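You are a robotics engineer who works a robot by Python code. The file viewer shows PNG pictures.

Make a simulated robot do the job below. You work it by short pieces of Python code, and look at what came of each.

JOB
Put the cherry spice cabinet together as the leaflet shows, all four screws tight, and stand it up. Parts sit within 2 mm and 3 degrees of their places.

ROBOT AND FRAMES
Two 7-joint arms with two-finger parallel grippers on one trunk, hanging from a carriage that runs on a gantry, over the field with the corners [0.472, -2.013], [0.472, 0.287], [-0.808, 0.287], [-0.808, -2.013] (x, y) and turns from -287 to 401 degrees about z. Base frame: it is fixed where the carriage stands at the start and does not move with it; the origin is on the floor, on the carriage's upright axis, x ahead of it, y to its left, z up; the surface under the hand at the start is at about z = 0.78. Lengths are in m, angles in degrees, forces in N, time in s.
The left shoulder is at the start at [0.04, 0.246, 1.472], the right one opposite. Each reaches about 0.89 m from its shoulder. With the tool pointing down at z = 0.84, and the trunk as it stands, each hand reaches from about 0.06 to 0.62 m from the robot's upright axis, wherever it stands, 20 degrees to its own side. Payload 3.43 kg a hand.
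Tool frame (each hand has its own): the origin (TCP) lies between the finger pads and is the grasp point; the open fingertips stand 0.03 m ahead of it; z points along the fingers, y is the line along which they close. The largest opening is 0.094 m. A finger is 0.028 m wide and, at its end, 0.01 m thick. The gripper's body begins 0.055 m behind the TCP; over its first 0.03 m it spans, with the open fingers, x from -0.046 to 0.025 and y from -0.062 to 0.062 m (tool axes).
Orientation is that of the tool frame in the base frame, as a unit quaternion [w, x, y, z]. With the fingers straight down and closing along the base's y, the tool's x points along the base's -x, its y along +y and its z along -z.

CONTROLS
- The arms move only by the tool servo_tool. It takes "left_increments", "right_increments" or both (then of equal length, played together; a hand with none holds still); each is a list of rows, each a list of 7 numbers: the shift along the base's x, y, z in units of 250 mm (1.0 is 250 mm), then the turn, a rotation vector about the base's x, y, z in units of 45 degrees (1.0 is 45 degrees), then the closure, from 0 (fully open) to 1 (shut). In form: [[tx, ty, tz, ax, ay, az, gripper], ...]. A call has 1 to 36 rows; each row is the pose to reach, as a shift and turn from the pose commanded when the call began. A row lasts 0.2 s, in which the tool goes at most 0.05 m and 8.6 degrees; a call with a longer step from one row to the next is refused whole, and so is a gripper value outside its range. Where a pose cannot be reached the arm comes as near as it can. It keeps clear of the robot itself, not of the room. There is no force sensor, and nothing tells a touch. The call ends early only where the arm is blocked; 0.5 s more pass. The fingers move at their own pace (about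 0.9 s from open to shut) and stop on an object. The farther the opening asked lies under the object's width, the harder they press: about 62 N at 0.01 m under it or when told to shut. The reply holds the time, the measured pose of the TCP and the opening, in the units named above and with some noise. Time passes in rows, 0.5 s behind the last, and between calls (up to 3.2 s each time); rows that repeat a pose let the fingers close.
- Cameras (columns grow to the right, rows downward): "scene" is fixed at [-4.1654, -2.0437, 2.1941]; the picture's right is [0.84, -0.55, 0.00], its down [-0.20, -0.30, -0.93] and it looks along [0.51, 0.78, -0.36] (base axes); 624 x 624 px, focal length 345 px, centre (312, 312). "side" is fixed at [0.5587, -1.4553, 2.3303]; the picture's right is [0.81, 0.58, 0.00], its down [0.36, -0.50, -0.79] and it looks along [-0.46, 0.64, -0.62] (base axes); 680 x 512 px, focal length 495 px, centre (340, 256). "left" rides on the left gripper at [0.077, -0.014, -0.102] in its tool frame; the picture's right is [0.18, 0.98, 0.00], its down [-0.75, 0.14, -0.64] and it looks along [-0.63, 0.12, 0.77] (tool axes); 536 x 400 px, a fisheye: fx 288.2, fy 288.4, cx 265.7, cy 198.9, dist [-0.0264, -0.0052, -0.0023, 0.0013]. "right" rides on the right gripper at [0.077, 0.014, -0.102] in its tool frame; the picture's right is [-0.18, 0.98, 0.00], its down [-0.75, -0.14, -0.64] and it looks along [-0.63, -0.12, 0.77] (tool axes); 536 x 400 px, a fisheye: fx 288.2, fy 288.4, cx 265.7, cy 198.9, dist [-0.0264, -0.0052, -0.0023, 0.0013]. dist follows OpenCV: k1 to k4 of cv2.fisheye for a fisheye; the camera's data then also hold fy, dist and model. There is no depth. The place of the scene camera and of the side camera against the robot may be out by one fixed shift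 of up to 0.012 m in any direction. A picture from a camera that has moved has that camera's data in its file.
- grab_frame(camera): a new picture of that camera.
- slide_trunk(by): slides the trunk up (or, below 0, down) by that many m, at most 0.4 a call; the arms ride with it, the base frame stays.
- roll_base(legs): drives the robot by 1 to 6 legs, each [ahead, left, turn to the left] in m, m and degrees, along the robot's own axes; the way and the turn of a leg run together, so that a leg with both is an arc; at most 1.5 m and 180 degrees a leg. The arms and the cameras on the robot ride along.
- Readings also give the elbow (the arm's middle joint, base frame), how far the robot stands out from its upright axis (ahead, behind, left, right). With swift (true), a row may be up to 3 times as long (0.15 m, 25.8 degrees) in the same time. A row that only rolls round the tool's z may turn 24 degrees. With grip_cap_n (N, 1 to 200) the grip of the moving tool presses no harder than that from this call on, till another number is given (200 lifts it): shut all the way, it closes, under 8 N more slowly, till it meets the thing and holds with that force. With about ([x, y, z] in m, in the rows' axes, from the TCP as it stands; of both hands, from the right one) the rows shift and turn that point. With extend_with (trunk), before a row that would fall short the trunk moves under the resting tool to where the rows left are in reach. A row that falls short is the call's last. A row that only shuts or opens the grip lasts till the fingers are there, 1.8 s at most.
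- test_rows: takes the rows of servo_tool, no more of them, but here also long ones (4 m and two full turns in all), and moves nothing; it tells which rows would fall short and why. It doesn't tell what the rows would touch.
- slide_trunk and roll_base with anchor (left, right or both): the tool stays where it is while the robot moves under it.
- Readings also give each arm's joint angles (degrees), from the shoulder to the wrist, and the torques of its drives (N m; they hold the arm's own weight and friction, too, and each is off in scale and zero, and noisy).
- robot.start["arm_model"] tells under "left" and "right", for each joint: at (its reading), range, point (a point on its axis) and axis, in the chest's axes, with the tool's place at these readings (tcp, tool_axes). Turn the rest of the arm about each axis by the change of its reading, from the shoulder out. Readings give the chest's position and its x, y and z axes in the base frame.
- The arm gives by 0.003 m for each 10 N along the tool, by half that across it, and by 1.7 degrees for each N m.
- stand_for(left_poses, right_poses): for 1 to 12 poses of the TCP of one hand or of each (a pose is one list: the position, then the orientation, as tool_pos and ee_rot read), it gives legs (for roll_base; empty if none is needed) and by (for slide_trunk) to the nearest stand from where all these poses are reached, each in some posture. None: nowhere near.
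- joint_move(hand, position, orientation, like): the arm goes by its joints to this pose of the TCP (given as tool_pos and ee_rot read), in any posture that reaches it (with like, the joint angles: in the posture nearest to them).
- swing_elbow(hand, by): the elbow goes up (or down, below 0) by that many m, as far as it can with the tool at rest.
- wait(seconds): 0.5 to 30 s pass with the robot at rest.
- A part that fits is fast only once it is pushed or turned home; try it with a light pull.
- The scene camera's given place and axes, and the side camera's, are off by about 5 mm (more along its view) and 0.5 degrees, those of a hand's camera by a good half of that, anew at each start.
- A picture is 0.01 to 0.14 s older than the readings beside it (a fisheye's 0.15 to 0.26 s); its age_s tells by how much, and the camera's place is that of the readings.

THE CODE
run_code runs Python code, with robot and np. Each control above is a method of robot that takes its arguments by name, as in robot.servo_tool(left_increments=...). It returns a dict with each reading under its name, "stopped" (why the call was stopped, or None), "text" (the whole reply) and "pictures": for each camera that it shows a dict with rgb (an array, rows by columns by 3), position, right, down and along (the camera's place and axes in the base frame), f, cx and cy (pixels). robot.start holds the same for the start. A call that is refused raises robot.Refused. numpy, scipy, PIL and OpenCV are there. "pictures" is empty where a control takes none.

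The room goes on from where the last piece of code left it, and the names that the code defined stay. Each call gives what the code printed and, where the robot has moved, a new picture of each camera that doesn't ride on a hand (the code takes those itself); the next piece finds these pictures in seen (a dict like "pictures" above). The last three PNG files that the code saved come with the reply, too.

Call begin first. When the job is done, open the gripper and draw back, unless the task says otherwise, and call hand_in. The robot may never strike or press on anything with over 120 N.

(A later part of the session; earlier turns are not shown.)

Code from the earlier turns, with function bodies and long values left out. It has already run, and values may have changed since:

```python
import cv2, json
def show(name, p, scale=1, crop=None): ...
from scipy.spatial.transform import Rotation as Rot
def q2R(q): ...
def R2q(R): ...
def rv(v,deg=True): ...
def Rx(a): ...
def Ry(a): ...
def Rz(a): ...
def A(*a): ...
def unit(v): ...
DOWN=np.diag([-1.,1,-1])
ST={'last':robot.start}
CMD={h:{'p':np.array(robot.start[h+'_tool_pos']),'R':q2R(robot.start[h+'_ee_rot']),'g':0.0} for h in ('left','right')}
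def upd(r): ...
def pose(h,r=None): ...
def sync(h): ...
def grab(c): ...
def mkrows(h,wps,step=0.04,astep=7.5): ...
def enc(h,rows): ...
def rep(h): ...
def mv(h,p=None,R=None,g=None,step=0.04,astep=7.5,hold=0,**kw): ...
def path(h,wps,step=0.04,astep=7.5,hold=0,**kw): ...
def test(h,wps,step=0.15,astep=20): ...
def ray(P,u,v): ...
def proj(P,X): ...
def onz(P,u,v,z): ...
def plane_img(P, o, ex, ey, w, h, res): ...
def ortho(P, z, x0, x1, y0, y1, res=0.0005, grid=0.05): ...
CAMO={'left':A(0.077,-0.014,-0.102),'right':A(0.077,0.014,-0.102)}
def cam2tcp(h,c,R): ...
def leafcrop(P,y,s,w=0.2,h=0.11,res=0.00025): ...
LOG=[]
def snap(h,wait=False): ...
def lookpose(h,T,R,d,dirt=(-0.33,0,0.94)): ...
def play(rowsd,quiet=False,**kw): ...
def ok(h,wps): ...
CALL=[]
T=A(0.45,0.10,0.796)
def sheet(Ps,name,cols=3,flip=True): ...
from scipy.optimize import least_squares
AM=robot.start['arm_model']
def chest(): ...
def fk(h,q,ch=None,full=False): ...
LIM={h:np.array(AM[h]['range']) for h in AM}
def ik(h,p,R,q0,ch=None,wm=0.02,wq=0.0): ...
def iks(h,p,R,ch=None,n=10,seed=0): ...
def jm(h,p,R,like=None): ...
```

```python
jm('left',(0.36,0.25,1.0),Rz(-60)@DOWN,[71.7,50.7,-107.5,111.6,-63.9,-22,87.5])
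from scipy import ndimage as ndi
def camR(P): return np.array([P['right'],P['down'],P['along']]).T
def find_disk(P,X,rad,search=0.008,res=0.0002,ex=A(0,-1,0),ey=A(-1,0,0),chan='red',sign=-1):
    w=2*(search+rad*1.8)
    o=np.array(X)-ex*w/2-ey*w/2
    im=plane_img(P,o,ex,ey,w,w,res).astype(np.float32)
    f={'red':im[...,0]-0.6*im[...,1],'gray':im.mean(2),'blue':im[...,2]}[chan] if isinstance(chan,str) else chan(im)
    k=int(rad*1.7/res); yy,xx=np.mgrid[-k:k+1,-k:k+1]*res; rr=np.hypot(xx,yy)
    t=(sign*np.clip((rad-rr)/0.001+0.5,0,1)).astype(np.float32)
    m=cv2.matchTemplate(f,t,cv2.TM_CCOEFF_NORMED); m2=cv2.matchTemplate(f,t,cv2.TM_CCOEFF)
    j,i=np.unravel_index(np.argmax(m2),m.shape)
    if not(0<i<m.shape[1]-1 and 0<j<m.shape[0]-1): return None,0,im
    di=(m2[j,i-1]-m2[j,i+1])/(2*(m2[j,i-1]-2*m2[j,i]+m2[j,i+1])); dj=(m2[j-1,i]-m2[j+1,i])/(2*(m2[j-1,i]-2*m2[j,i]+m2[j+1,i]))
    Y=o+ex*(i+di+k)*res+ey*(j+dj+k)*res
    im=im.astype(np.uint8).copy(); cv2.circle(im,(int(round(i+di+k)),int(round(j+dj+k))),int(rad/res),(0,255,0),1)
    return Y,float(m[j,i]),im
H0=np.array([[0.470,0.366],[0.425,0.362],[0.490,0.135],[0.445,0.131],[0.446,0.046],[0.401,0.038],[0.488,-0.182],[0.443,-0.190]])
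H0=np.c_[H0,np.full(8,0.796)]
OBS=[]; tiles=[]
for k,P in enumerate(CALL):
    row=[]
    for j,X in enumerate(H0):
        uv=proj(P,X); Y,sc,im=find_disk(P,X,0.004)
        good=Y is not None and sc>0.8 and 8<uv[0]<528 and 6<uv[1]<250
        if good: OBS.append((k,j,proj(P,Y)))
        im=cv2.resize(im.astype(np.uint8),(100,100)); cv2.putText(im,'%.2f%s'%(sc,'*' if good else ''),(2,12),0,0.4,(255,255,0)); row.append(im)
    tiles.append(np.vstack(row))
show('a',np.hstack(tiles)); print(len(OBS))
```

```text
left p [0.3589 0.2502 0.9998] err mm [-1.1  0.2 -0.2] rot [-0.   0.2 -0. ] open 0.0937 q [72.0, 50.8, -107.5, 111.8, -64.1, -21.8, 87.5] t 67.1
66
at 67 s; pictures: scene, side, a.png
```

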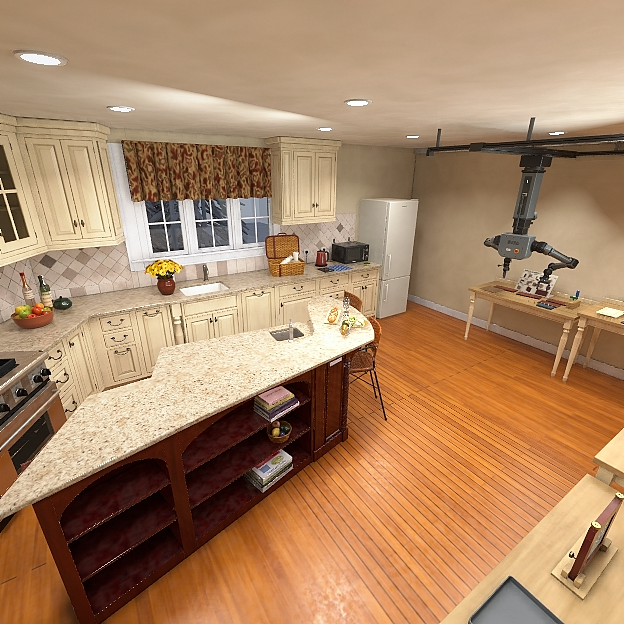

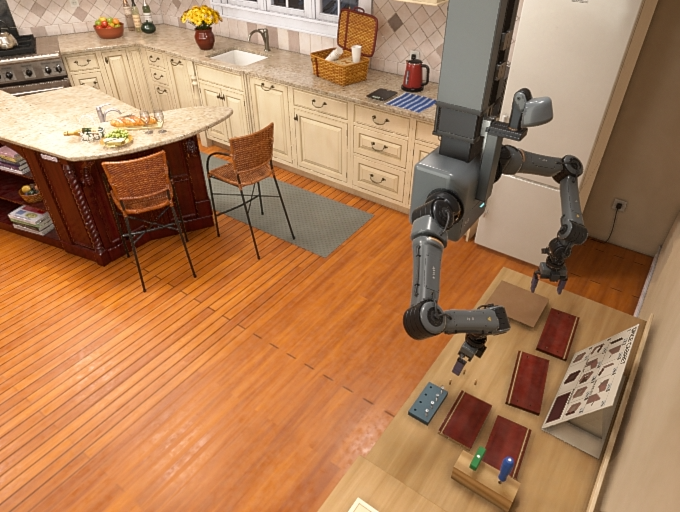

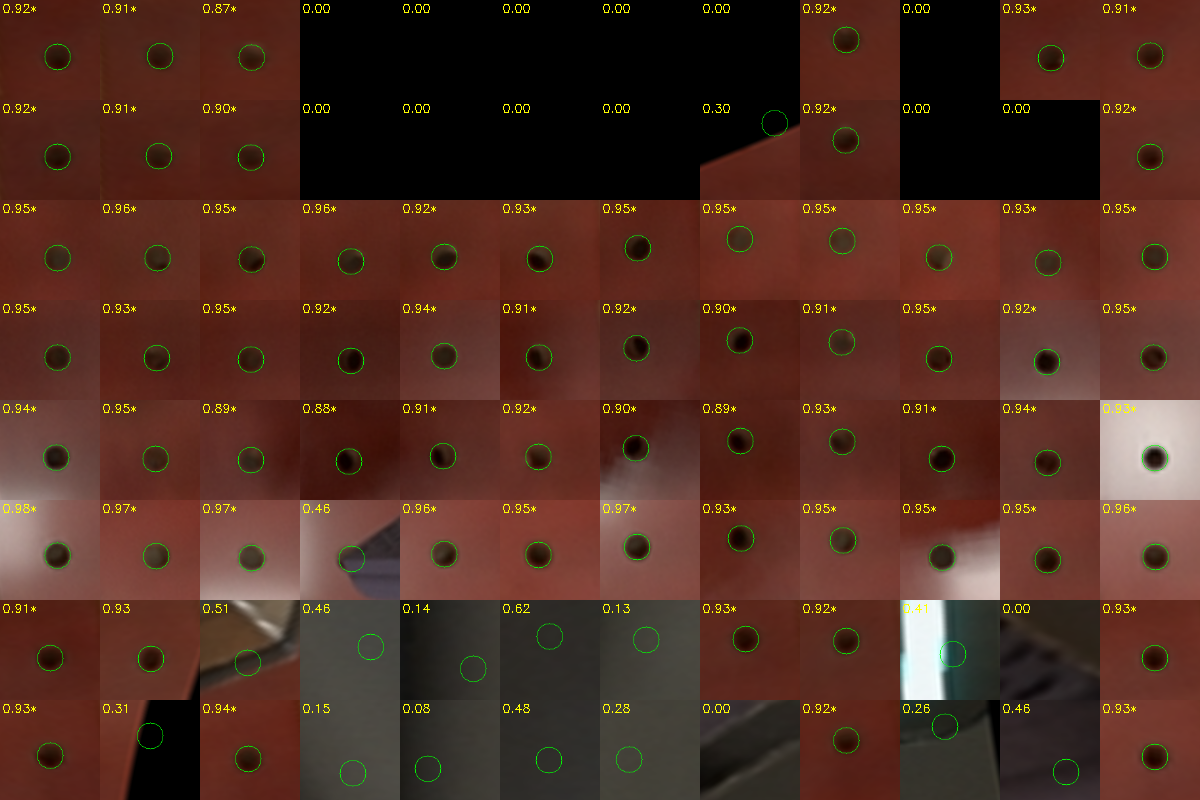

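```python
def corr(P,m):
    # m: 3 translation (camera axes, m), 3 rotation (rad)
    Rc=camR(P); U,_,Vt=np.linalg.svd(Rc); Rc=U@Vt
    Q=dict(P); Q['position']=P['position']+Rc@m[:3]; Rn=Rc@Rot.from_rotvec(m[3:6]).as_matrix()
    Q['right'],Q['down'],Q['along']=Rn.T
    return Q
RM={}
RM['left']=Rot.from_matrix([P['tR'].T@camR(P) for P in CALL]).mean().as_matrix()
def fromtool(P):
    Q=dict(P); Q['position']=P['tp']+P['tR']@CAMO[P['cam']]; Q['right'],Q['down'],Q['along']=(P['tR']@RM[P['cam']]).T; return Q
def BA(Ps,obs,X0,free=0,fixX=None):
    n=len(X0)
    def f(x):
        m=x[:6]; X=x[6:6+3*n].reshape(n,3); Qs=[corr(P,m) for P in Ps]; ex=[]
        if free:
            d=x[6+3*n:].reshape(-1,3)
            for Q,dd in zip(Qs,d): Q['position']=Q['position']+dd
            ex=(d/free*0.25).ravel()
        if fixX is not None:
            ex=np.r_[ex,np.concatenate([(X[j]-v)/0.0002*0.25 for j,v in fixX.items()])]
        return np.r_[np.concatenate([proj(Qs[k],X[j])-uv for k,j,uv in obs]),ex]
    s=least_squares(f,np.r_[np.zeros(6),X0.ravel(),np.zeros(3*len(Ps) if free else 0)],loss='soft_l1',f_scale=0.5,x_scale=0.001)
    r=s.fun[:2*len(obs)]; cov=np.linalg.inv(s.jac.T@s.jac)*np.mean(r**2)
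    print('rms px',np.sqrt(np.mean(r**2)),'t mm',s.x[:3]*1000,'r deg',np.degrees(s.x[3:6]),'sd',np.sqrt(np.diag(cov))[:3]*1000,np.degrees(np.sqrt(np.diag(cov))[3:6]))
    if free: print('pose shifts mm\n',np.round(s.x[6+3*n:].reshape(-1,3)*1000,2))
    return s.x[:6],s.x[6:6+3*n].reshape(n,3)
m1,X1=BA(CALL,OBS,H0); print(X1)
m2,X2=BA([fromtool(P) for P in CALL],OBS,H0); print(X2)
m3,X3=BA(CALL,OBS,H0,free=0.001); print(X3)
```

```text
rms px 0.5128650453270494 t mm [ 2.8812  4.2332 -3.1992] r deg [-0.0282 -0.1381 -0.3556] sd [0.4383 1.2564 2.2835] [0.1608 0.1249 0.4022]
[[ 0.4698  0.3694  0.7964]
 [ 0.4241  0.3661  0.7959]
 [ 0.4909  0.136   0.7958]
 [ 0.4451  0.132   0.7953]
 [ 0.4465  0.0452  0.795 ]
 [ 0.4011  0.0366  0.7947]
 [ 0.4907 -0.1861  0.7959]
 [ 0.4452 -0.1957  0.7952]]
rms px 0.5045064789029229 t mm [1.69   3.0762 2.2181] r deg [ 0.2409 -0.1115  0.138 ] sd [0.4096 1.1222 2.1895] [0.1433 0.1238 0.3946]
[[ 0.4713  0.3658  0.7957]
 [ 0.4259  0.361   0.7969]
 [ 0.4902  0.1351  0.7954]
 [ 0.4451  0.1315  0.7949]
 [ 0.4459  0.0465  0.7949]
 [ 0.4013  0.0383  0.795 ]
 [ 0.4875 -0.1813  0.7943]
 [ 0.443  -0.189   0.7948]]
rms px 0.10289671623981642 t mm [2.5019 3.1871 0.099 ] r deg [-0.0186 -0.2311  0.0926] sd [0.1762 0.5429 1.2326] [0.0462 0.0293 0.0923]
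pose shifts mm
 [[ 0.   -0.18  0.45]
 [-0.03 -0.4  -0.49]
 [-0.27 -0.09 -0.56]
 [ 0.25  1.06  0.7 ]
 [ 0.02  0.93  0.17]
 [ 0.36 -0.04  0.31]
 [-0.82 -0.61  0.23]
 [-1.17  0.14 -0.45]
 [ 0.54 -0.3   0.31]
 [ 0.74 -0.04 -0.96]
 [ 0.58 -0.13  0.62]
 [-0.33 -0.16 -0.39]]
[[ 0.472   0.3668  0.7955]
 [ 0.4266  0.363   0.7957]
 [ 0.4909  0.1351  0.7954]
 [ 0.4455  0.1314  0.7951]
 [ 0.4462  0.0458  0.7952]
 [ 0.4015  0.0376  0.7953]
 [ 0.4879 -0.1833  0.7957]
 [ 0.443  -0.1919  0.7951]]
at 67 s; pictures: none, as the robot has not moved
```

```python
HOLES=X3.copy(); HOLES[:,2]=0.7953
MC={'left':m3.copy(),'right':np.zeros(6)}
mv('left',(0.41,0.12,0.92),Rz(-30)@DOWN,hold=2)
ROLL_L=[]
for yaw in range(-30,-300,-30):
    mv('left',None,Rz(yaw)@DOWN,astep=15,hold=2,quiet=True); P=snap('left',True); P['cp']=CMD['left']['p'].copy(); P['cR']=CMD['left']['R'].copy(); ROLL_L.append(P); rep('left')
mv('left',(0.36,0.25,1.0),Rz(-200)@DOWN,quiet=True); mv('left',None,Rz(-90)@DOWN)
sheet(ROLL_L,'a')
```

```text
left p [0.411  0.1215 0.9197] err mm [ 1.   1.5 -0.3] rot [-0.1  0.3  0.3] open 0.0937 q [62.1, 24.7, -103.3, 84.5, -62.2, -22.4, 117.5] t 68.6
left p [0.4107 0.1213 0.9198] err mm [ 0.7  1.3 -0.2] rot [-0.   0.4  0.1] open 0.0937 q [62.1, 24.8, -103.3, 84.7, -62.2, -22.4, 117.4] t 69.8
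left p [0.4096 0.1224 0.9195] err mm [-0.4  2.4 -0.5] rot [ 0.1  0.4 -0. ] open 0.0937 q [66.2, 23.5, -109.8, 85.6, -59.0, -19.2, 90.6] t 71.2
left p [0.4108 0.121  0.9199] err mm [ 0.8  1.  -0.1] rot [-0.2  0.1 -0. ] open 0.0937 q [70.4, 21.8, -116.7, 86.4, -54.7, -16.0, 63.9] t 72.9
left p [0.4109 0.1202 0.9208] err mm [0.9 0.2 0.8] rot [-0.1  0.2  0.1] open 0.0937 q [74.7, 19.3, -123.6, 87.2, -50.7, -12.5, 37.9] t 74.3
left p [0.4109 0.1212 0.9216] err mm [0.9 1.2 1.6] rot [0.2 0.3 0.1] open 0.0937 q [75.7, 18.5, -125.3, 87.3, -49.7, -11.6, 9.0] t 75.7
left p [0.4093 0.1203 0.9209] err mm [-0.7  0.3  0.9] rot [-0.1 -0.1  0.1] open 0.0937 q [75.7, 18.6, -125.5, 87.6, -49.3, -12.0, -20.9] t 77.2
left p [0.4108 0.1212 0.9206] err mm [0.8 1.2 0.6] rot [-0.1  0.  -0. ] open 0.0937 q [75.7, 18.8, -125.1, 87.6, -49.7, -11.9, -51.3] t 78.6
left p [0.4085 0.1203 0.9202] err mm [-1.5  0.3  0.2] rot [0.1 0.1 0.2] open 0.0937 q [76.1, 18.2, -126.3, 87.5, -49.0, -11.4, -80.5] t 79.9
left p [0.4095 0.1203 0.9216] err mm [-0.5  0.3  1.6] rot [0.1 0.1 0.2] open 0.0937 q [75.7, 18.4, -125.4, 87.3, -49.7, -11.8, -110.9] t 81.3
left p [0.3585 0.249  0.9997] err mm [-1.5 -1.  -0.3] rot [ 0.  -0.2 -0. ] open 0.0937 q [68.3, 51.4, -102.9, 111.5, -66.1, -23.3, 56.7] t 87.1
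at 87 s; pictures: scene, side, a.png
```

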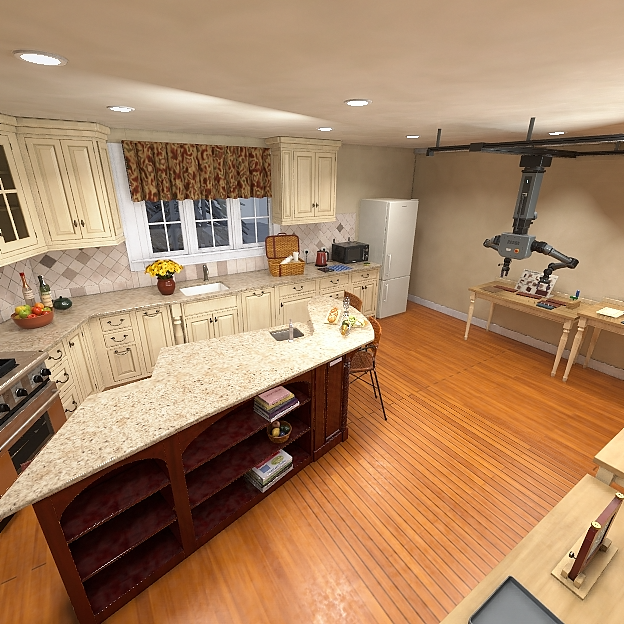

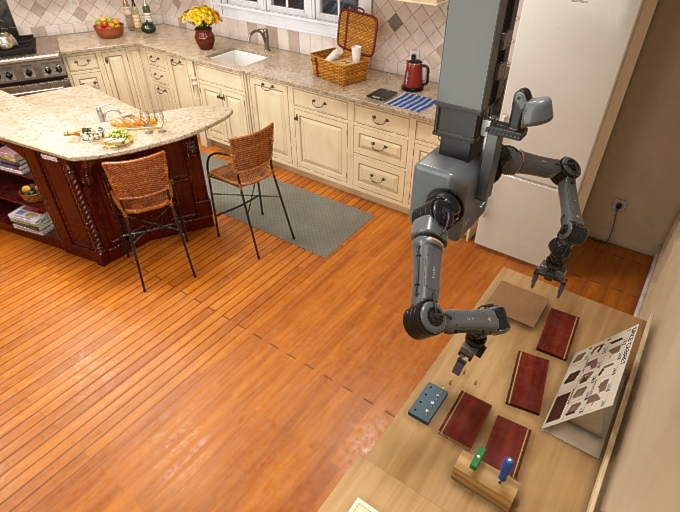

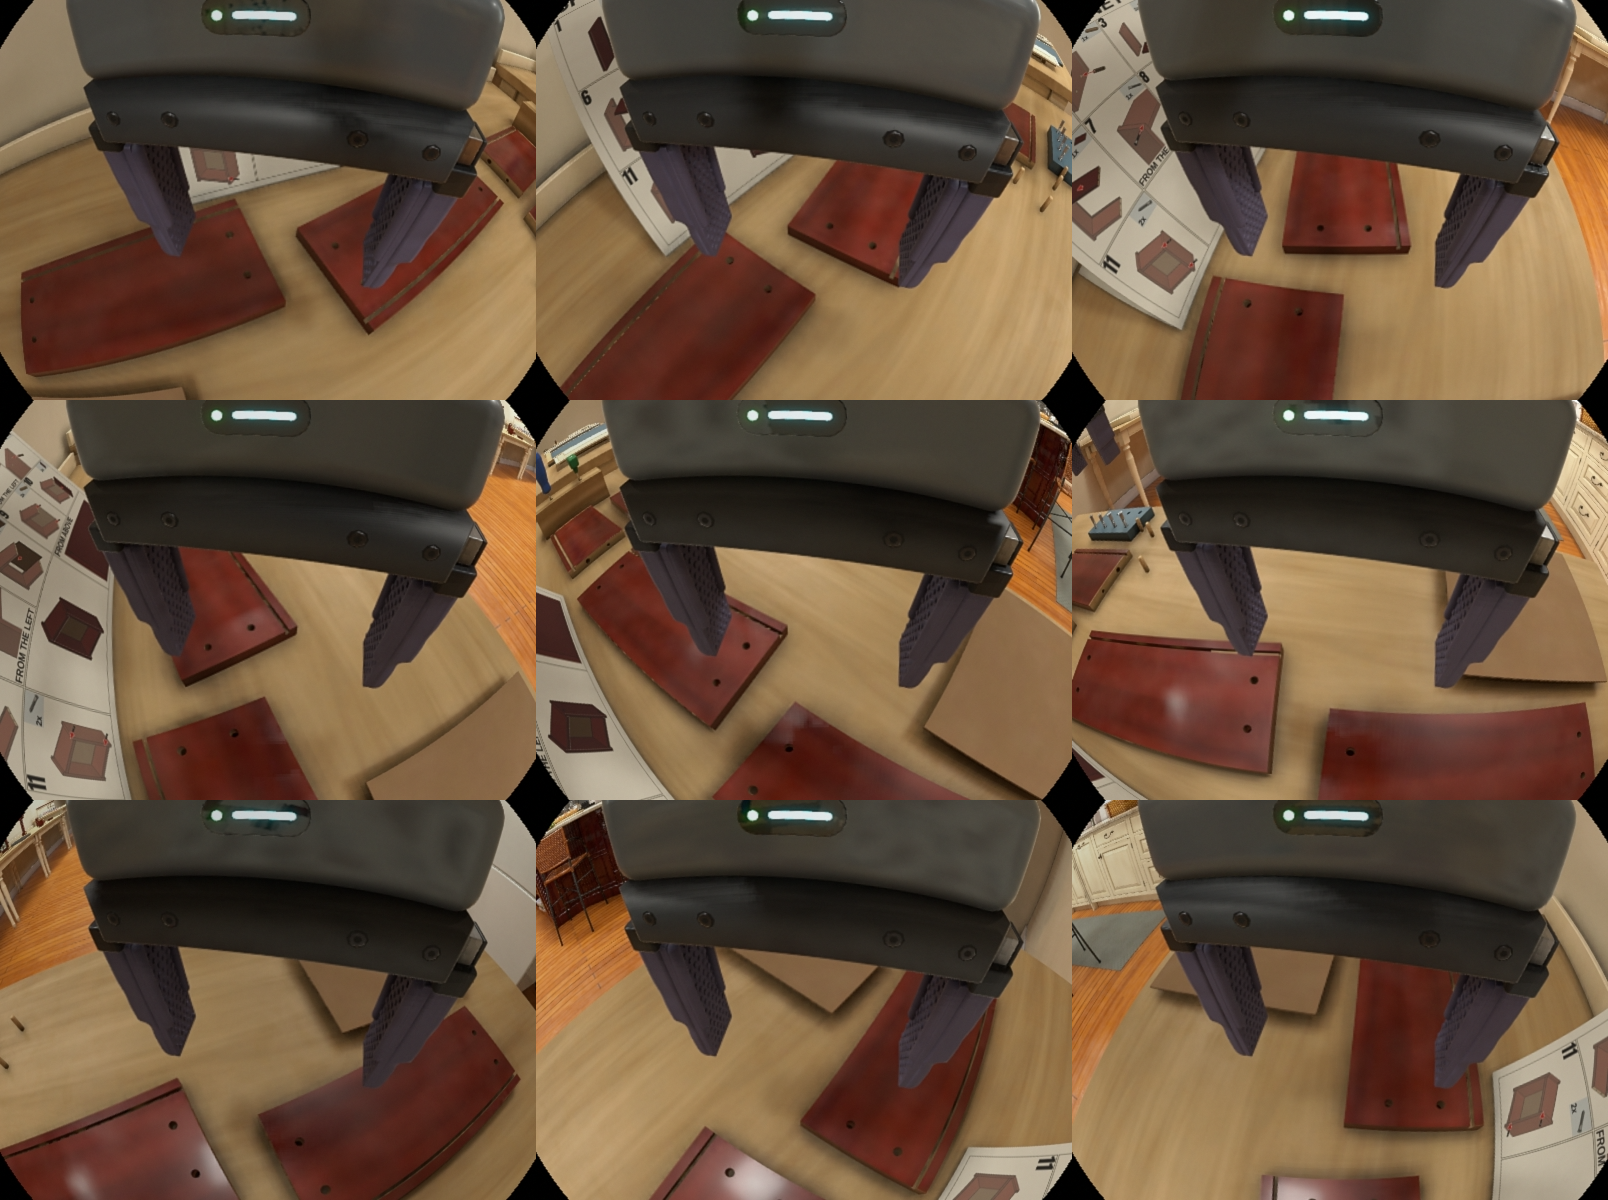

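```python
def detect(Ps,Xs,m,rad=0.004,search=0.004,thr=0.85,chan='red',vmax=250):
    obs=[]
    for k,P in enumerate(Ps):
        Q=corr(P,m)
        for j,X in enumerate(Xs):
            uv=proj(Q,X)
            if not(8<uv[0]<528 and 6<uv[1]<vmax): continue
            Y,sc,im=find_disk(Q,X,rad,search,chan=chan)
            if Y is not None and sc>thr: obs.append((k,j,proj(Q,Y)))
    return obs
def fromcmd(P):
    Q=dict(P); Q['position']=P['cp']+P['cR']@CAMO[P['cam']]; Q['right'],Q['down'],Q['along']=(P['cR']@RM[P['cam']]).T; return Q
OB2=detect(ROLL_L,HOLES,MC['left']); print(len(OB2))
def pnp(Q,pts,uvs):
    s=least_squares(lambda m:(proj(corr(Q,m),pts)-uvs).ravel(),np.zeros(6),x_scale=0.001); return corr(Q,s.x),np.sqrt(np.mean(s.fun**2))
allP=CALL+[fromcmd(P) for P in ROLL_L]
for name,src in [('cam',ROLL_L),('tool',[fromtool(P) for P in ROLL_L]),('cmd',[fromcmd(P) for P in ROLL_L])]:
    print(name); m,X=BA(src,OB2,HOLES,fixX={j:HOLES[j] for j in range(8)})
m,X=BA(allP,OBS+[(k+12,j,uv) for k,j,uv in OB2],HOLES,free=0.0007); print(X)
print('cam in tool',CAMO['left']+RM['left']@m[:3])
```

```text
41
cam
rms px 0.5230725332396794 t mm [3.0526 3.5153 1.1519] r deg [ 0.1342 -0.286   0.1006] sd [0.4459 0.8313 0.4737] [0.1925 0.0942 0.0655]
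tool
rms px 0.49459537579113344 t mm [ 1.7524  0.5391 -0.1309] r deg [-0.4378 -0.1755  0.1374] sd [0.3934 0.8081 0.4089] [0.1854 0.0792 0.057 ]
cmd
rms px 0.6035205606014173 t mm [1.854  2.4222 0.351 ] r deg [-0.0012 -0.093   0.0642] sd [0.545  1.0609 0.5843] [0.2472 0.1122 0.0779]
rms px 0.12644153270129735 t mm [2.1882 2.1638 1.1723] r deg [-0.1269 -0.1938  0.0985] sd [0.1135 0.4022 0.7125] [0.0399 0.0278 0.0506]
pose shifts mm
 [[-0.17 -0.27  0.81]
 [ 0.16 -0.46  0.16]
 [-0.18 -0.1  -0.12]
 [ 0.34  0.79  0.93]
 [ 0.07  0.47  0.25]
 [ 0.42 -0.83  0.28]
 [-1.01 -0.98  0.35]
 [-1.12 -0.25 -0.74]
 [ 0.61 -0.78  0.16]
 [ 0.77 -0.17 -0.51]
 [ 0.43 -0.71  0.38]
 [-0.83 -0.22 -0.47]
 [ 0.07  0.8  -1.12]
 [-0.82  1.42 -0.93]
 [-0.11  0.16 -0.06]
 [-0.02 -0.06 -0.23]
 [ 0.14  0.27  0.58]
 [ 0.12 -0.5   0.49]
 [ 0.87  0.61 -0.02]
 [-0.09  0.5  -0.48]
 [ 0.02  0.53  0.12]]
[[ 0.4715  0.3632  0.7977]
 [ 0.4267  0.3597  0.7977]
 [ 0.4902  0.1343  0.7969]
 [ 0.4454  0.1307  0.7965]
 [ 0.446   0.046   0.7966]
 [ 0.4017  0.0379  0.7965]
 [ 0.4872 -0.1811  0.797 ]
 [ 0.4426 -0.1903  0.7956]]
cam in tool [ 0.075  -0.0114 -0.1025]
at 87 s; pictures: none, as the robot has not moved
```

```python
MC['left']=m.copy()
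mv('left',(0.24,0.06,0.92),Rz(-90)@DOWN,hold=1)
FL=[]
for g in [0,0.25,0.5,0.75,1.0]:
    mv('left',g=g,hold=3,quiet=True); P=snap('left',True); FL.append(P); print(P['open'])
show('a',FL[-1],4,(150,60,400,280)); show('b',FL[2],4,(150,60,400,280)); show('c',FL[0],3,(60,60,480,280))
```

```text
left p [0.2424 0.0622 0.9224] err mm [2.4 2.2 2.4] rot [ 0.1 -0.2 -0.2] open 0.0937 q [54.2, 19.9, -108.0, 104.9, -68.3, -40.3, 82.5] t 88.9
0.0937
0.0709
0.0471
0.0241
0.0001
at 98 s; pictures: scene, side, a.png, b.png, c.png
```

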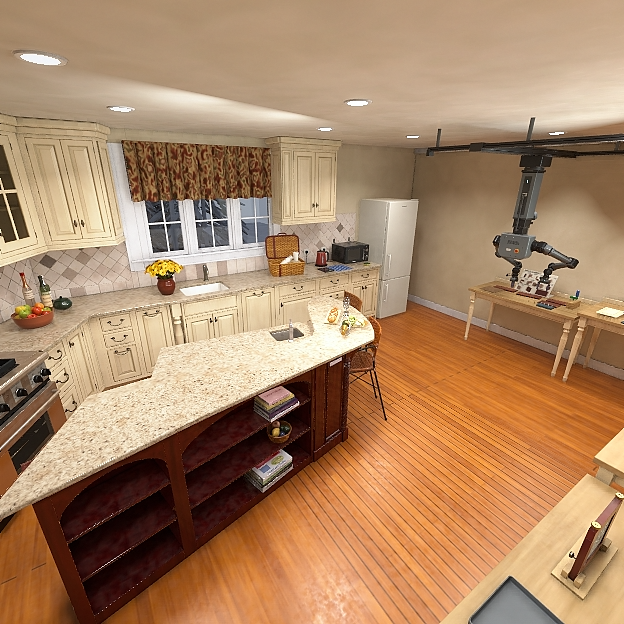

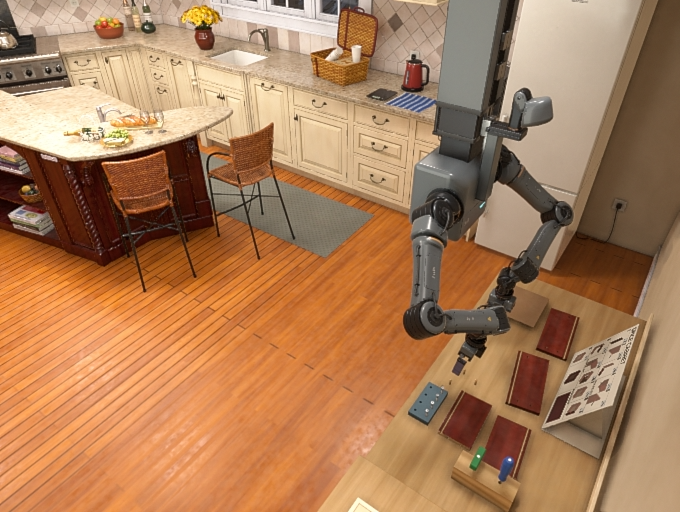

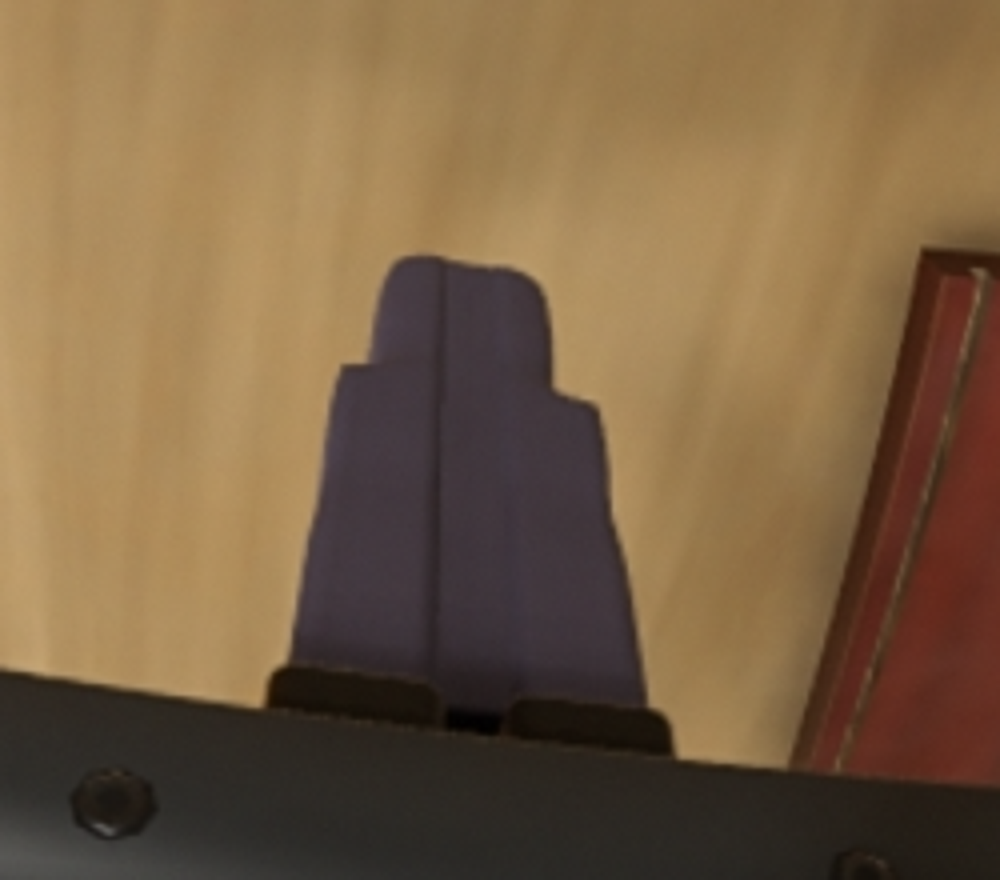

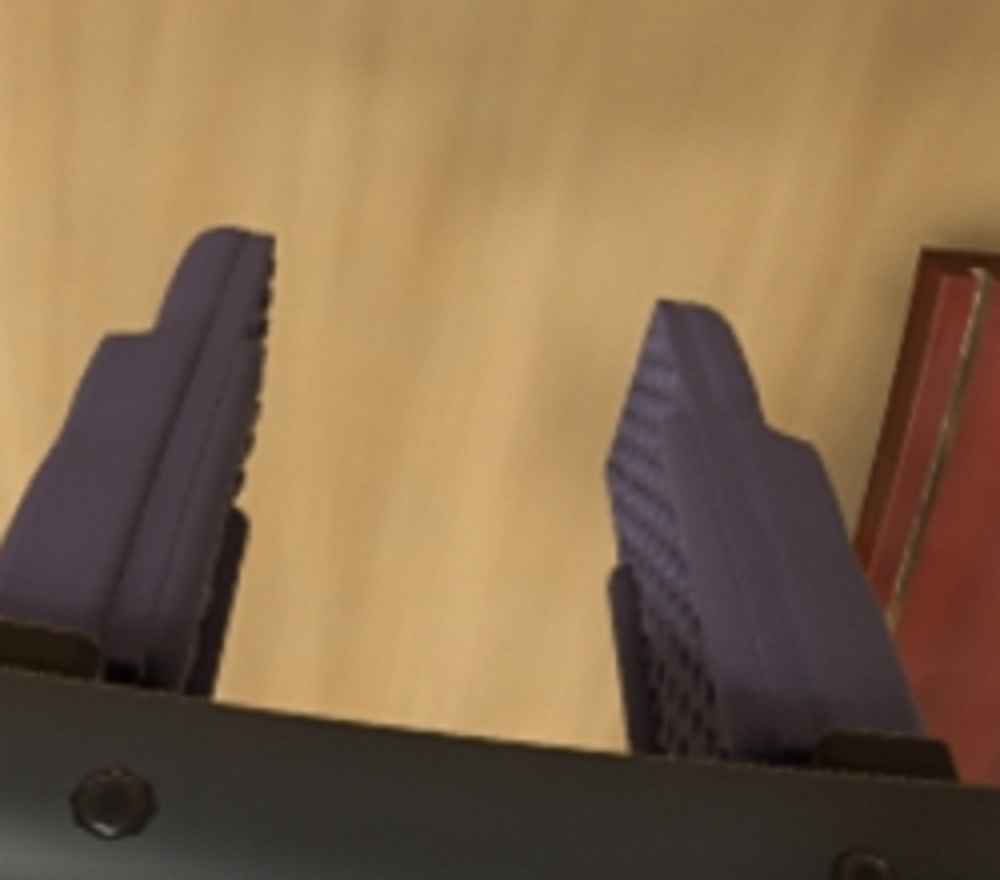

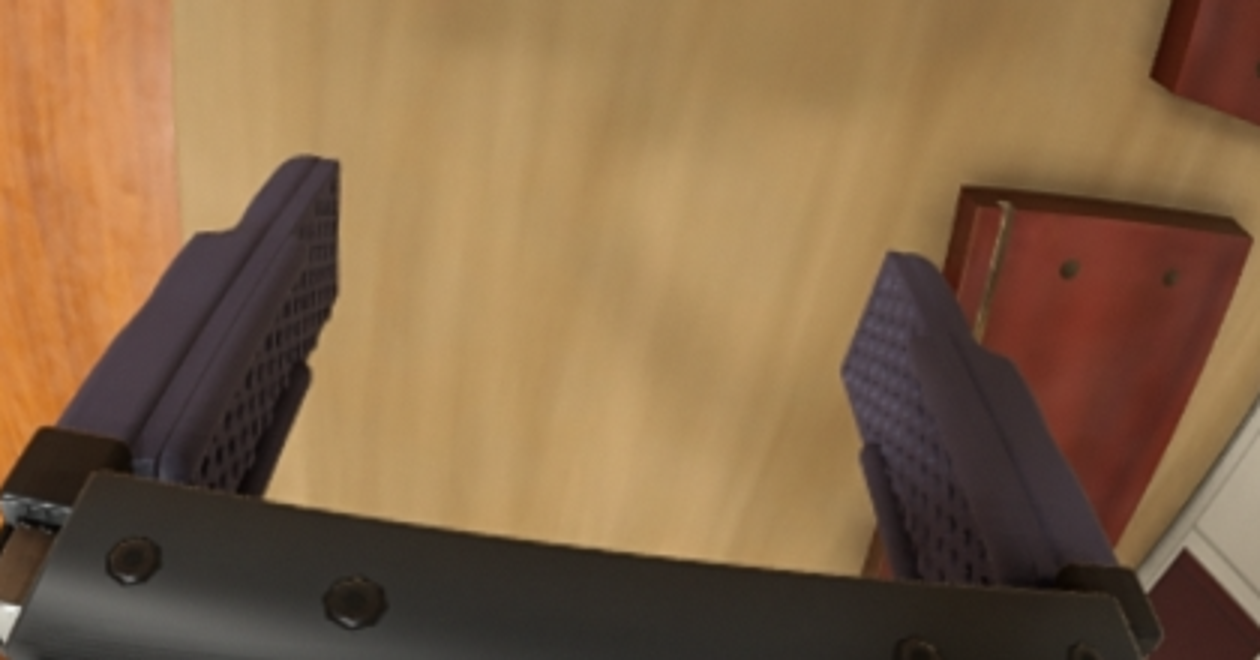

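```python
def toolcam(h,m=None,P=None):
    P=P or [x for x in LOG if x['cam']==h][-1]
    Q=dict(P); Q['position']=CAMO[h].copy(); Q['right'],Q['down'],Q['along']=RM[h].T
    return corr(Q,MC[h] if m is None else m)
def px(x,y,s,c): return A(c[0]+(x+.5)/s-.5,c[1]+(y+.5)/s-.5)
def onplane(P,uv,p0,n):
    d=ray(P,*uv); return P['position']+d*np.dot(np.array(p0)-P['position'],n)/np.dot(d,n)
FO=[(px(338,160,3,(60,60)),-.0937/2,1),(px(339,295,3,(60,60)),-.0937/2,-1),(px(888,252,3,(60,60)),.0937/2,1),(px(841,372,3,(60,60)),.0937/2,-1),
    (px(275,236,4,(150,60)),-.0471/2,1),(px(657,299,4,(150,60)),.0471/2,1),(px(605,467,4,(150,60)),.0471/2,-1)]
for mm in (np.zeros(6),m3,MC['left']):
    Q=toolcam('left',mm)
    print(np.array([onplane(Q,uv,(0,y,0),A(0,1,0)) for uv,y,s in FO])*1000)
def fitfing(h,FO,m0):
    def f(x):
        Q=toolcam(h,np.r_[x[:3],m0[3:]])
        return np.concatenate([proj(Q,A(s*x[3],y,0.03))-uv for uv,y,s in FO])
    s=least_squares(f,np.r_[m0[:3],0.012],x_scale=0.001); print(s.x*1000,s.fun); print('cam in tool',CAMO[h]+RM[h]@s.x[:3]); return s.x
x=fitfing('left',FO,MC['left'])
```

```text
[[ 21.9183 -46.85    16.3012]
 [ -4.0416 -46.85    18.3388]
 [ 15.214   46.85    30.3149]
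 [-11.9587  46.85    29.792 ]
 [ 30.2454 -23.55    -1.6432]
 [ 14.242   23.55    32.942 ]
 [-13.4904  23.55    32.8236]]
[[ 15.8617 -46.85    23.0234]
 [-11.7617 -46.85    24.7934]
 [ 15.3776  46.85    23.1066]
 [-10.85    46.85    22.8027]
 [ 16.2155 -23.55    22.0443]
 [ 16.1052  23.55    22.2057]
 [-10.0626  23.55    22.4382]]
[[ 15.9825 -46.85    23.7497]
 [-11.5223 -46.85    25.5015]
 [ 15.0146  46.85    24.8473]
 [-11.286   46.85    24.4772]
 [ 16.9474 -23.55    21.4681]
 [ 15.6059  23.55    24.2477]
 [-10.6845  23.55    24.402 ]]
[ 1.84    0.3372  6.8379 13.2154] [ 0.2544  0.3287 -0.6145  0.1119  0.3505 -0.4321  0.0776 -0.4828  0.4489  0.1719 -0.2653 -0.0137 -0.2592  0.2927]
cam in tool [ 0.0728 -0.0113 -0.097 ]
at 98 s; pictures: none, as the robot has not moved
```

```python
def state(h):
    r=ST['last']; p,R=pose(h); return p,np.array(r[h+'_joint torques']),np.array(r[h+'_joint angles'])
def jac(h,q=None):
    q=ST['last'][h+'_joint angles'] if q is None else q
    tp,tR,pts,axs=fk(h,q,full=True)
    return np.vstack([np.cross(axs,tp-pts).T,axs.T])
def wrench(h,t0):
    t=np.array(ST['last'][h+'_joint torques'])-t0
    w=np.linalg.lstsq(jac(h).T,t,rcond=None)[0]
    return w   # what the tool exerts
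mv('left',(0.24,0.06,0.83),hold=1)
mv('left',(0.24,0.06,0.816),step=0.005,hold=1)
t0=state('left')[1]
for z in np.arange(0.814,0.7995,-0.0015):
    mv('left',(0.24,0.06,z),hold=1,quiet=True); p,t,q=state('left'); P=snap('left')
    print('%.4f'%z,np.round((p-CMD['left']['p'])*1000,1),np.round((P['position']-CMD['left']['R']@CAMO['left']-CMD['left']['p'])*1000,1),np.round(wrench('left',t0),1),t)
    if p[2]-z>0.005: break
mv('left',(0.24,0.06,0.86))
```

```text
left p [0.2433 0.0574 0.8331] err mm [ 3.3 -2.6  3.1] rot [ 0.  -0.2 -0.2] open 0.0001 q [48.0, 16.8, -113.2, 88.7, -51.3, -39.2, 66.4] t 99.3
left p [0.2406 0.0599 0.817 ] err mm [ 0.6 -0.1  1. ] rot [ 0.  -0.2 -0.2] open 0.0001 q [46.7, 15.9, -114.1, 85.4, -48.5, -38.5, 63.9] t 100.2
0.8140 [ 0.4  0.2 -0.6] [ 0.5  0.3 -0.8] [ 0.5 -2.8 -2.4  1.   0.3  0.1] [12.58 -2.69  5.53  5.16 -0.07 -0.06  0.06]
0.8125 [ 0.7 -0.5  0.5] [-0.1  0.  -0.2] [-0.1 -1.8 -0.9  0.6  0.1  0.1] [12.64 -2.61  5.6   5.53 -0.01 -0.06  0.08]
0.8110 [ 1.5  0.6 -0.4] [ 0.8  1.  -1.3] [ 0.7 -3.3 -4.2  0.9  0.3 -0.1] [12.47 -2.94  5.29  5.03  0.06  0.02  0.03]
0.8095 [1.6 0.5 0.6] [ 0.8  0.9 -0.2] [-0.2 -2.  -1.6  0.9  0.2  0.1] [12.42 -2.54  5.34  5.37 -0.13 -0.03  0.13]
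0.8080 [1.5 0.5 2.1] [0.8 0.9 1.2] [-0.6  0.1 -6.2  0.1  0.  -0. ] [11.46 -1.32  4.12  4.54 -0.06  0.05  0.07]
0.8065 [1.6 0.5 3.6] [0.8 0.9 2.7] [  0.5  -2.5 -10.9   0.8   0.3   0.1] [10.84 -1.56  3.99  3.61  0.    0.02  0.09]
0.8050 [1.6 0.5 5.1] [0.9 0.9 4.2] [  0.9  -2.  -16.1   0.3   0.3   0.2] [10.01 -0.74  3.59  2.61  0.29  0.    0.03]
left p [0.2418 0.0595 0.8622] err mm [ 1.8 -0.5  2.2] rot [ 0.  -0.2 -0.2] open 0.0001 q [49.9, 18.3, -111.3, 94.6, -56.8, -40.5, 71.3] t 105.0
at 105 s; pictures: scene, side
```

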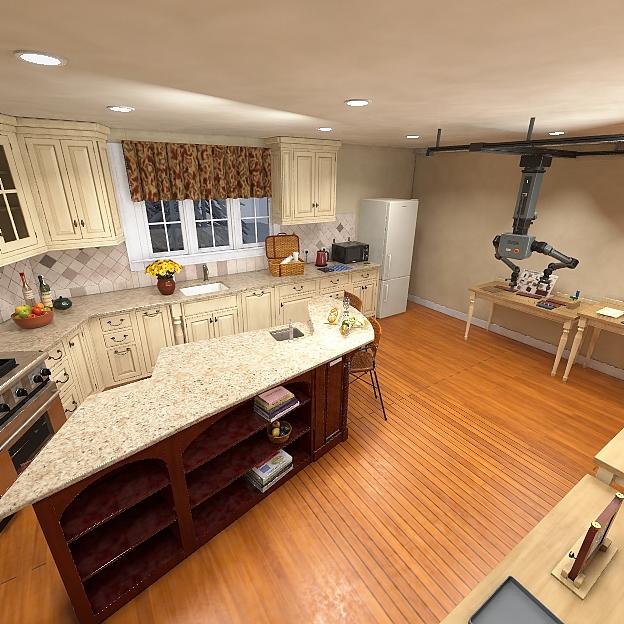

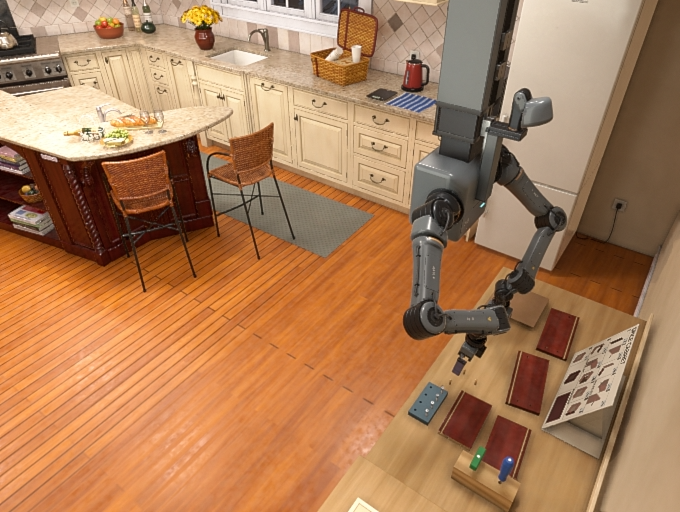

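```python
mv('left',(0.30,0.30,1.0),Rz(-90)@DOWN,0,quiet=True)
def snapc(h,wait=True):
    P=snap(h,wait); P['cp']=CMD[h]['p'].copy(); P['cR']=CMD[h]['R'].copy(); return P
sync('right')
jm('right',(0.33,-0.20,0.96),Rz(30)@DOWN,ST['last']['right_joint angles'])
CALR=[]
T=A(0.33,-0.20,0.796)
for yaw,pit,rol,d in [(30,0,0,0.27),(30,20,15,0.25),(60,-10,-15,0.27),(60,20,-20,0.25),(90,0,0,0.24),(90,10,25,0.27),(120,-15,0,0.3),(150,10,0,0.25),(180,25,0,0.28),(180,0,-15,0.27),(210,10,0,0.27),(240,0,10,0.28),(270,0,0,0.26),(270,-15,0,0.3)]:
    R=Rz(yaw)@Ry(pit)@Rx(rol)@DOWN
    p=lookpose('right',T,R,d); p[2]=max(p[2],0.91)
    if ok('right',[(p,R,0)]):
        mv('right',p,R,hold=2,quiet=True); P=snapc('right'); CALR.append(P); rep('right')
sheet(CALR,'a',4)
```

```text
right p [ 0.3294 -0.1998  0.9608] err mm [-0.6  0.2  0.8] rot [0.  0.4 0.4] open 0.0938 q [61.2, 43.8, -102.3, 109.3, -64.9, -29.6, 120.8] t 108.4
right p [ 0.3172 -0.1982  0.9483] err mm [1.5 1.4 0.4] rot [0.1 0.1 0.1] open 0.0938 q [59.3, 43.9, -103.0, 109.5, -63.1, -31.5, 120.3] t 109.6
right p [ 0.3781 -0.2057  0.9202] err mm [-0.3 -0.5  0. ] rot [0.  0.1 0. ] open 0.0938 q [62.7, 28.6, -103.3, 71.9, -73.1, 4.7, 106.0] t 111.5
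right p [ 0.2704 -0.2103  0.9338] err mm [-0.7 -1.5 -2.7] rot [ 0.3 -0.3 -0.3] open 0.0938 q [58.4, 50.9, -122.3, 120.9, -24.6, -57.2, 73.2] t 114.2
right p [ 0.3043 -0.1434  0.9133] err mm [ 0.1 -0.9 -0.3] rot [ 0.   0.1 -0. ] open 0.0938 q [64.4, 4.8, -125.1, 90.6, -83.9, -32.6, 127.2] t 116.3
right p [ 0.3258 -0.2022  0.9201] err mm [0.9 0.  0.4] rot [-0.2  0.2  0.1] open 0.0938 q [71.0, 37.1, -123.6, 104.9, -48.8, -25.1, 62.9] t 118.5
right p [ 0.3874 -0.1877  0.9377] err mm [ 0.  -0.2  0.8] rot [ 0.1  0.  -0. ] open 0.0938 q [72.5, 16.1, -120.2, 70.1, -73.3, 11.0, 57.9] t 120.3
right p [ 0.3551 -0.2633  0.9657] err mm [-0.3  0.5  1.4] rot [-0.1 -0.2 -0. ] open 0.0938 q [79.3, 51.8, -124.6, 103.6, -44.3, -1.6, 17.3] t 122.9
right p [ 0.3135 -0.1948  0.9271] err mm [ 1.8  1.5 -1. ] rot [0.1 0.  0.1] open 0.0938 q [69.6, 34.4, -124.4, 110.0, -52.4, -40.4, 11.0] t 125.1
right p [ 0.2754 -0.2069  0.9493] err mm [-0.4  1.4  0.5] rot [ 0.1 -0.3  0. ] open 0.0938 q [71.0, 42.4, -141.9, 123.4, -9.4, -64.1, -45.8] t 127.2
right p [ 0.3428 -0.247   0.9393] err mm [ 0.6 -0.4 -1.5] rot [-0.1  0.1 -0.2] open 0.0938 q [69.6, 54.6, -119.2, 105.8, -36.7, -11.9, -47.5] t 129.1
right p [ 0.322  -0.2126  0.9466] err mm [ 0.7  1.1 -1.1] rot [ 0.1 -0.2 -0.1] open 0.0938 q [71.4, 47.6, -124.2, 114.8, -38.0, -34.6, -65.9] t 131.1
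right p [ 0.3208 -0.178   0.9567] err mm [ 0.2 -1.3  0.4] rot [-0.  -0.1  0.1] open 0.0938 q [75.8, 30.0, -126.6, 113.3, -56.5, -37.0, -70.1] t 133.4
right p [ 0.3369 -0.1907  0.937 ] err mm [ 0.2  0.5 -1.5] rot [ 0.2 -0.2 -0.1] open 0.0938 q [74.5, 35.4, -124.4, 106.1, -50.2, -23.5, -113.7] t 135.3
right p [ 0.3413 -0.1331  0.9649] err mm [ 1.4 -1.   0.6] rot [ 0.2 -0.  -0.2] open 0.0938 q [75.1, 14.7, -120.7, 99.2, -73.6, -20.5, -91.6] t 136.9
at 137 s; pictures: scene, side
```

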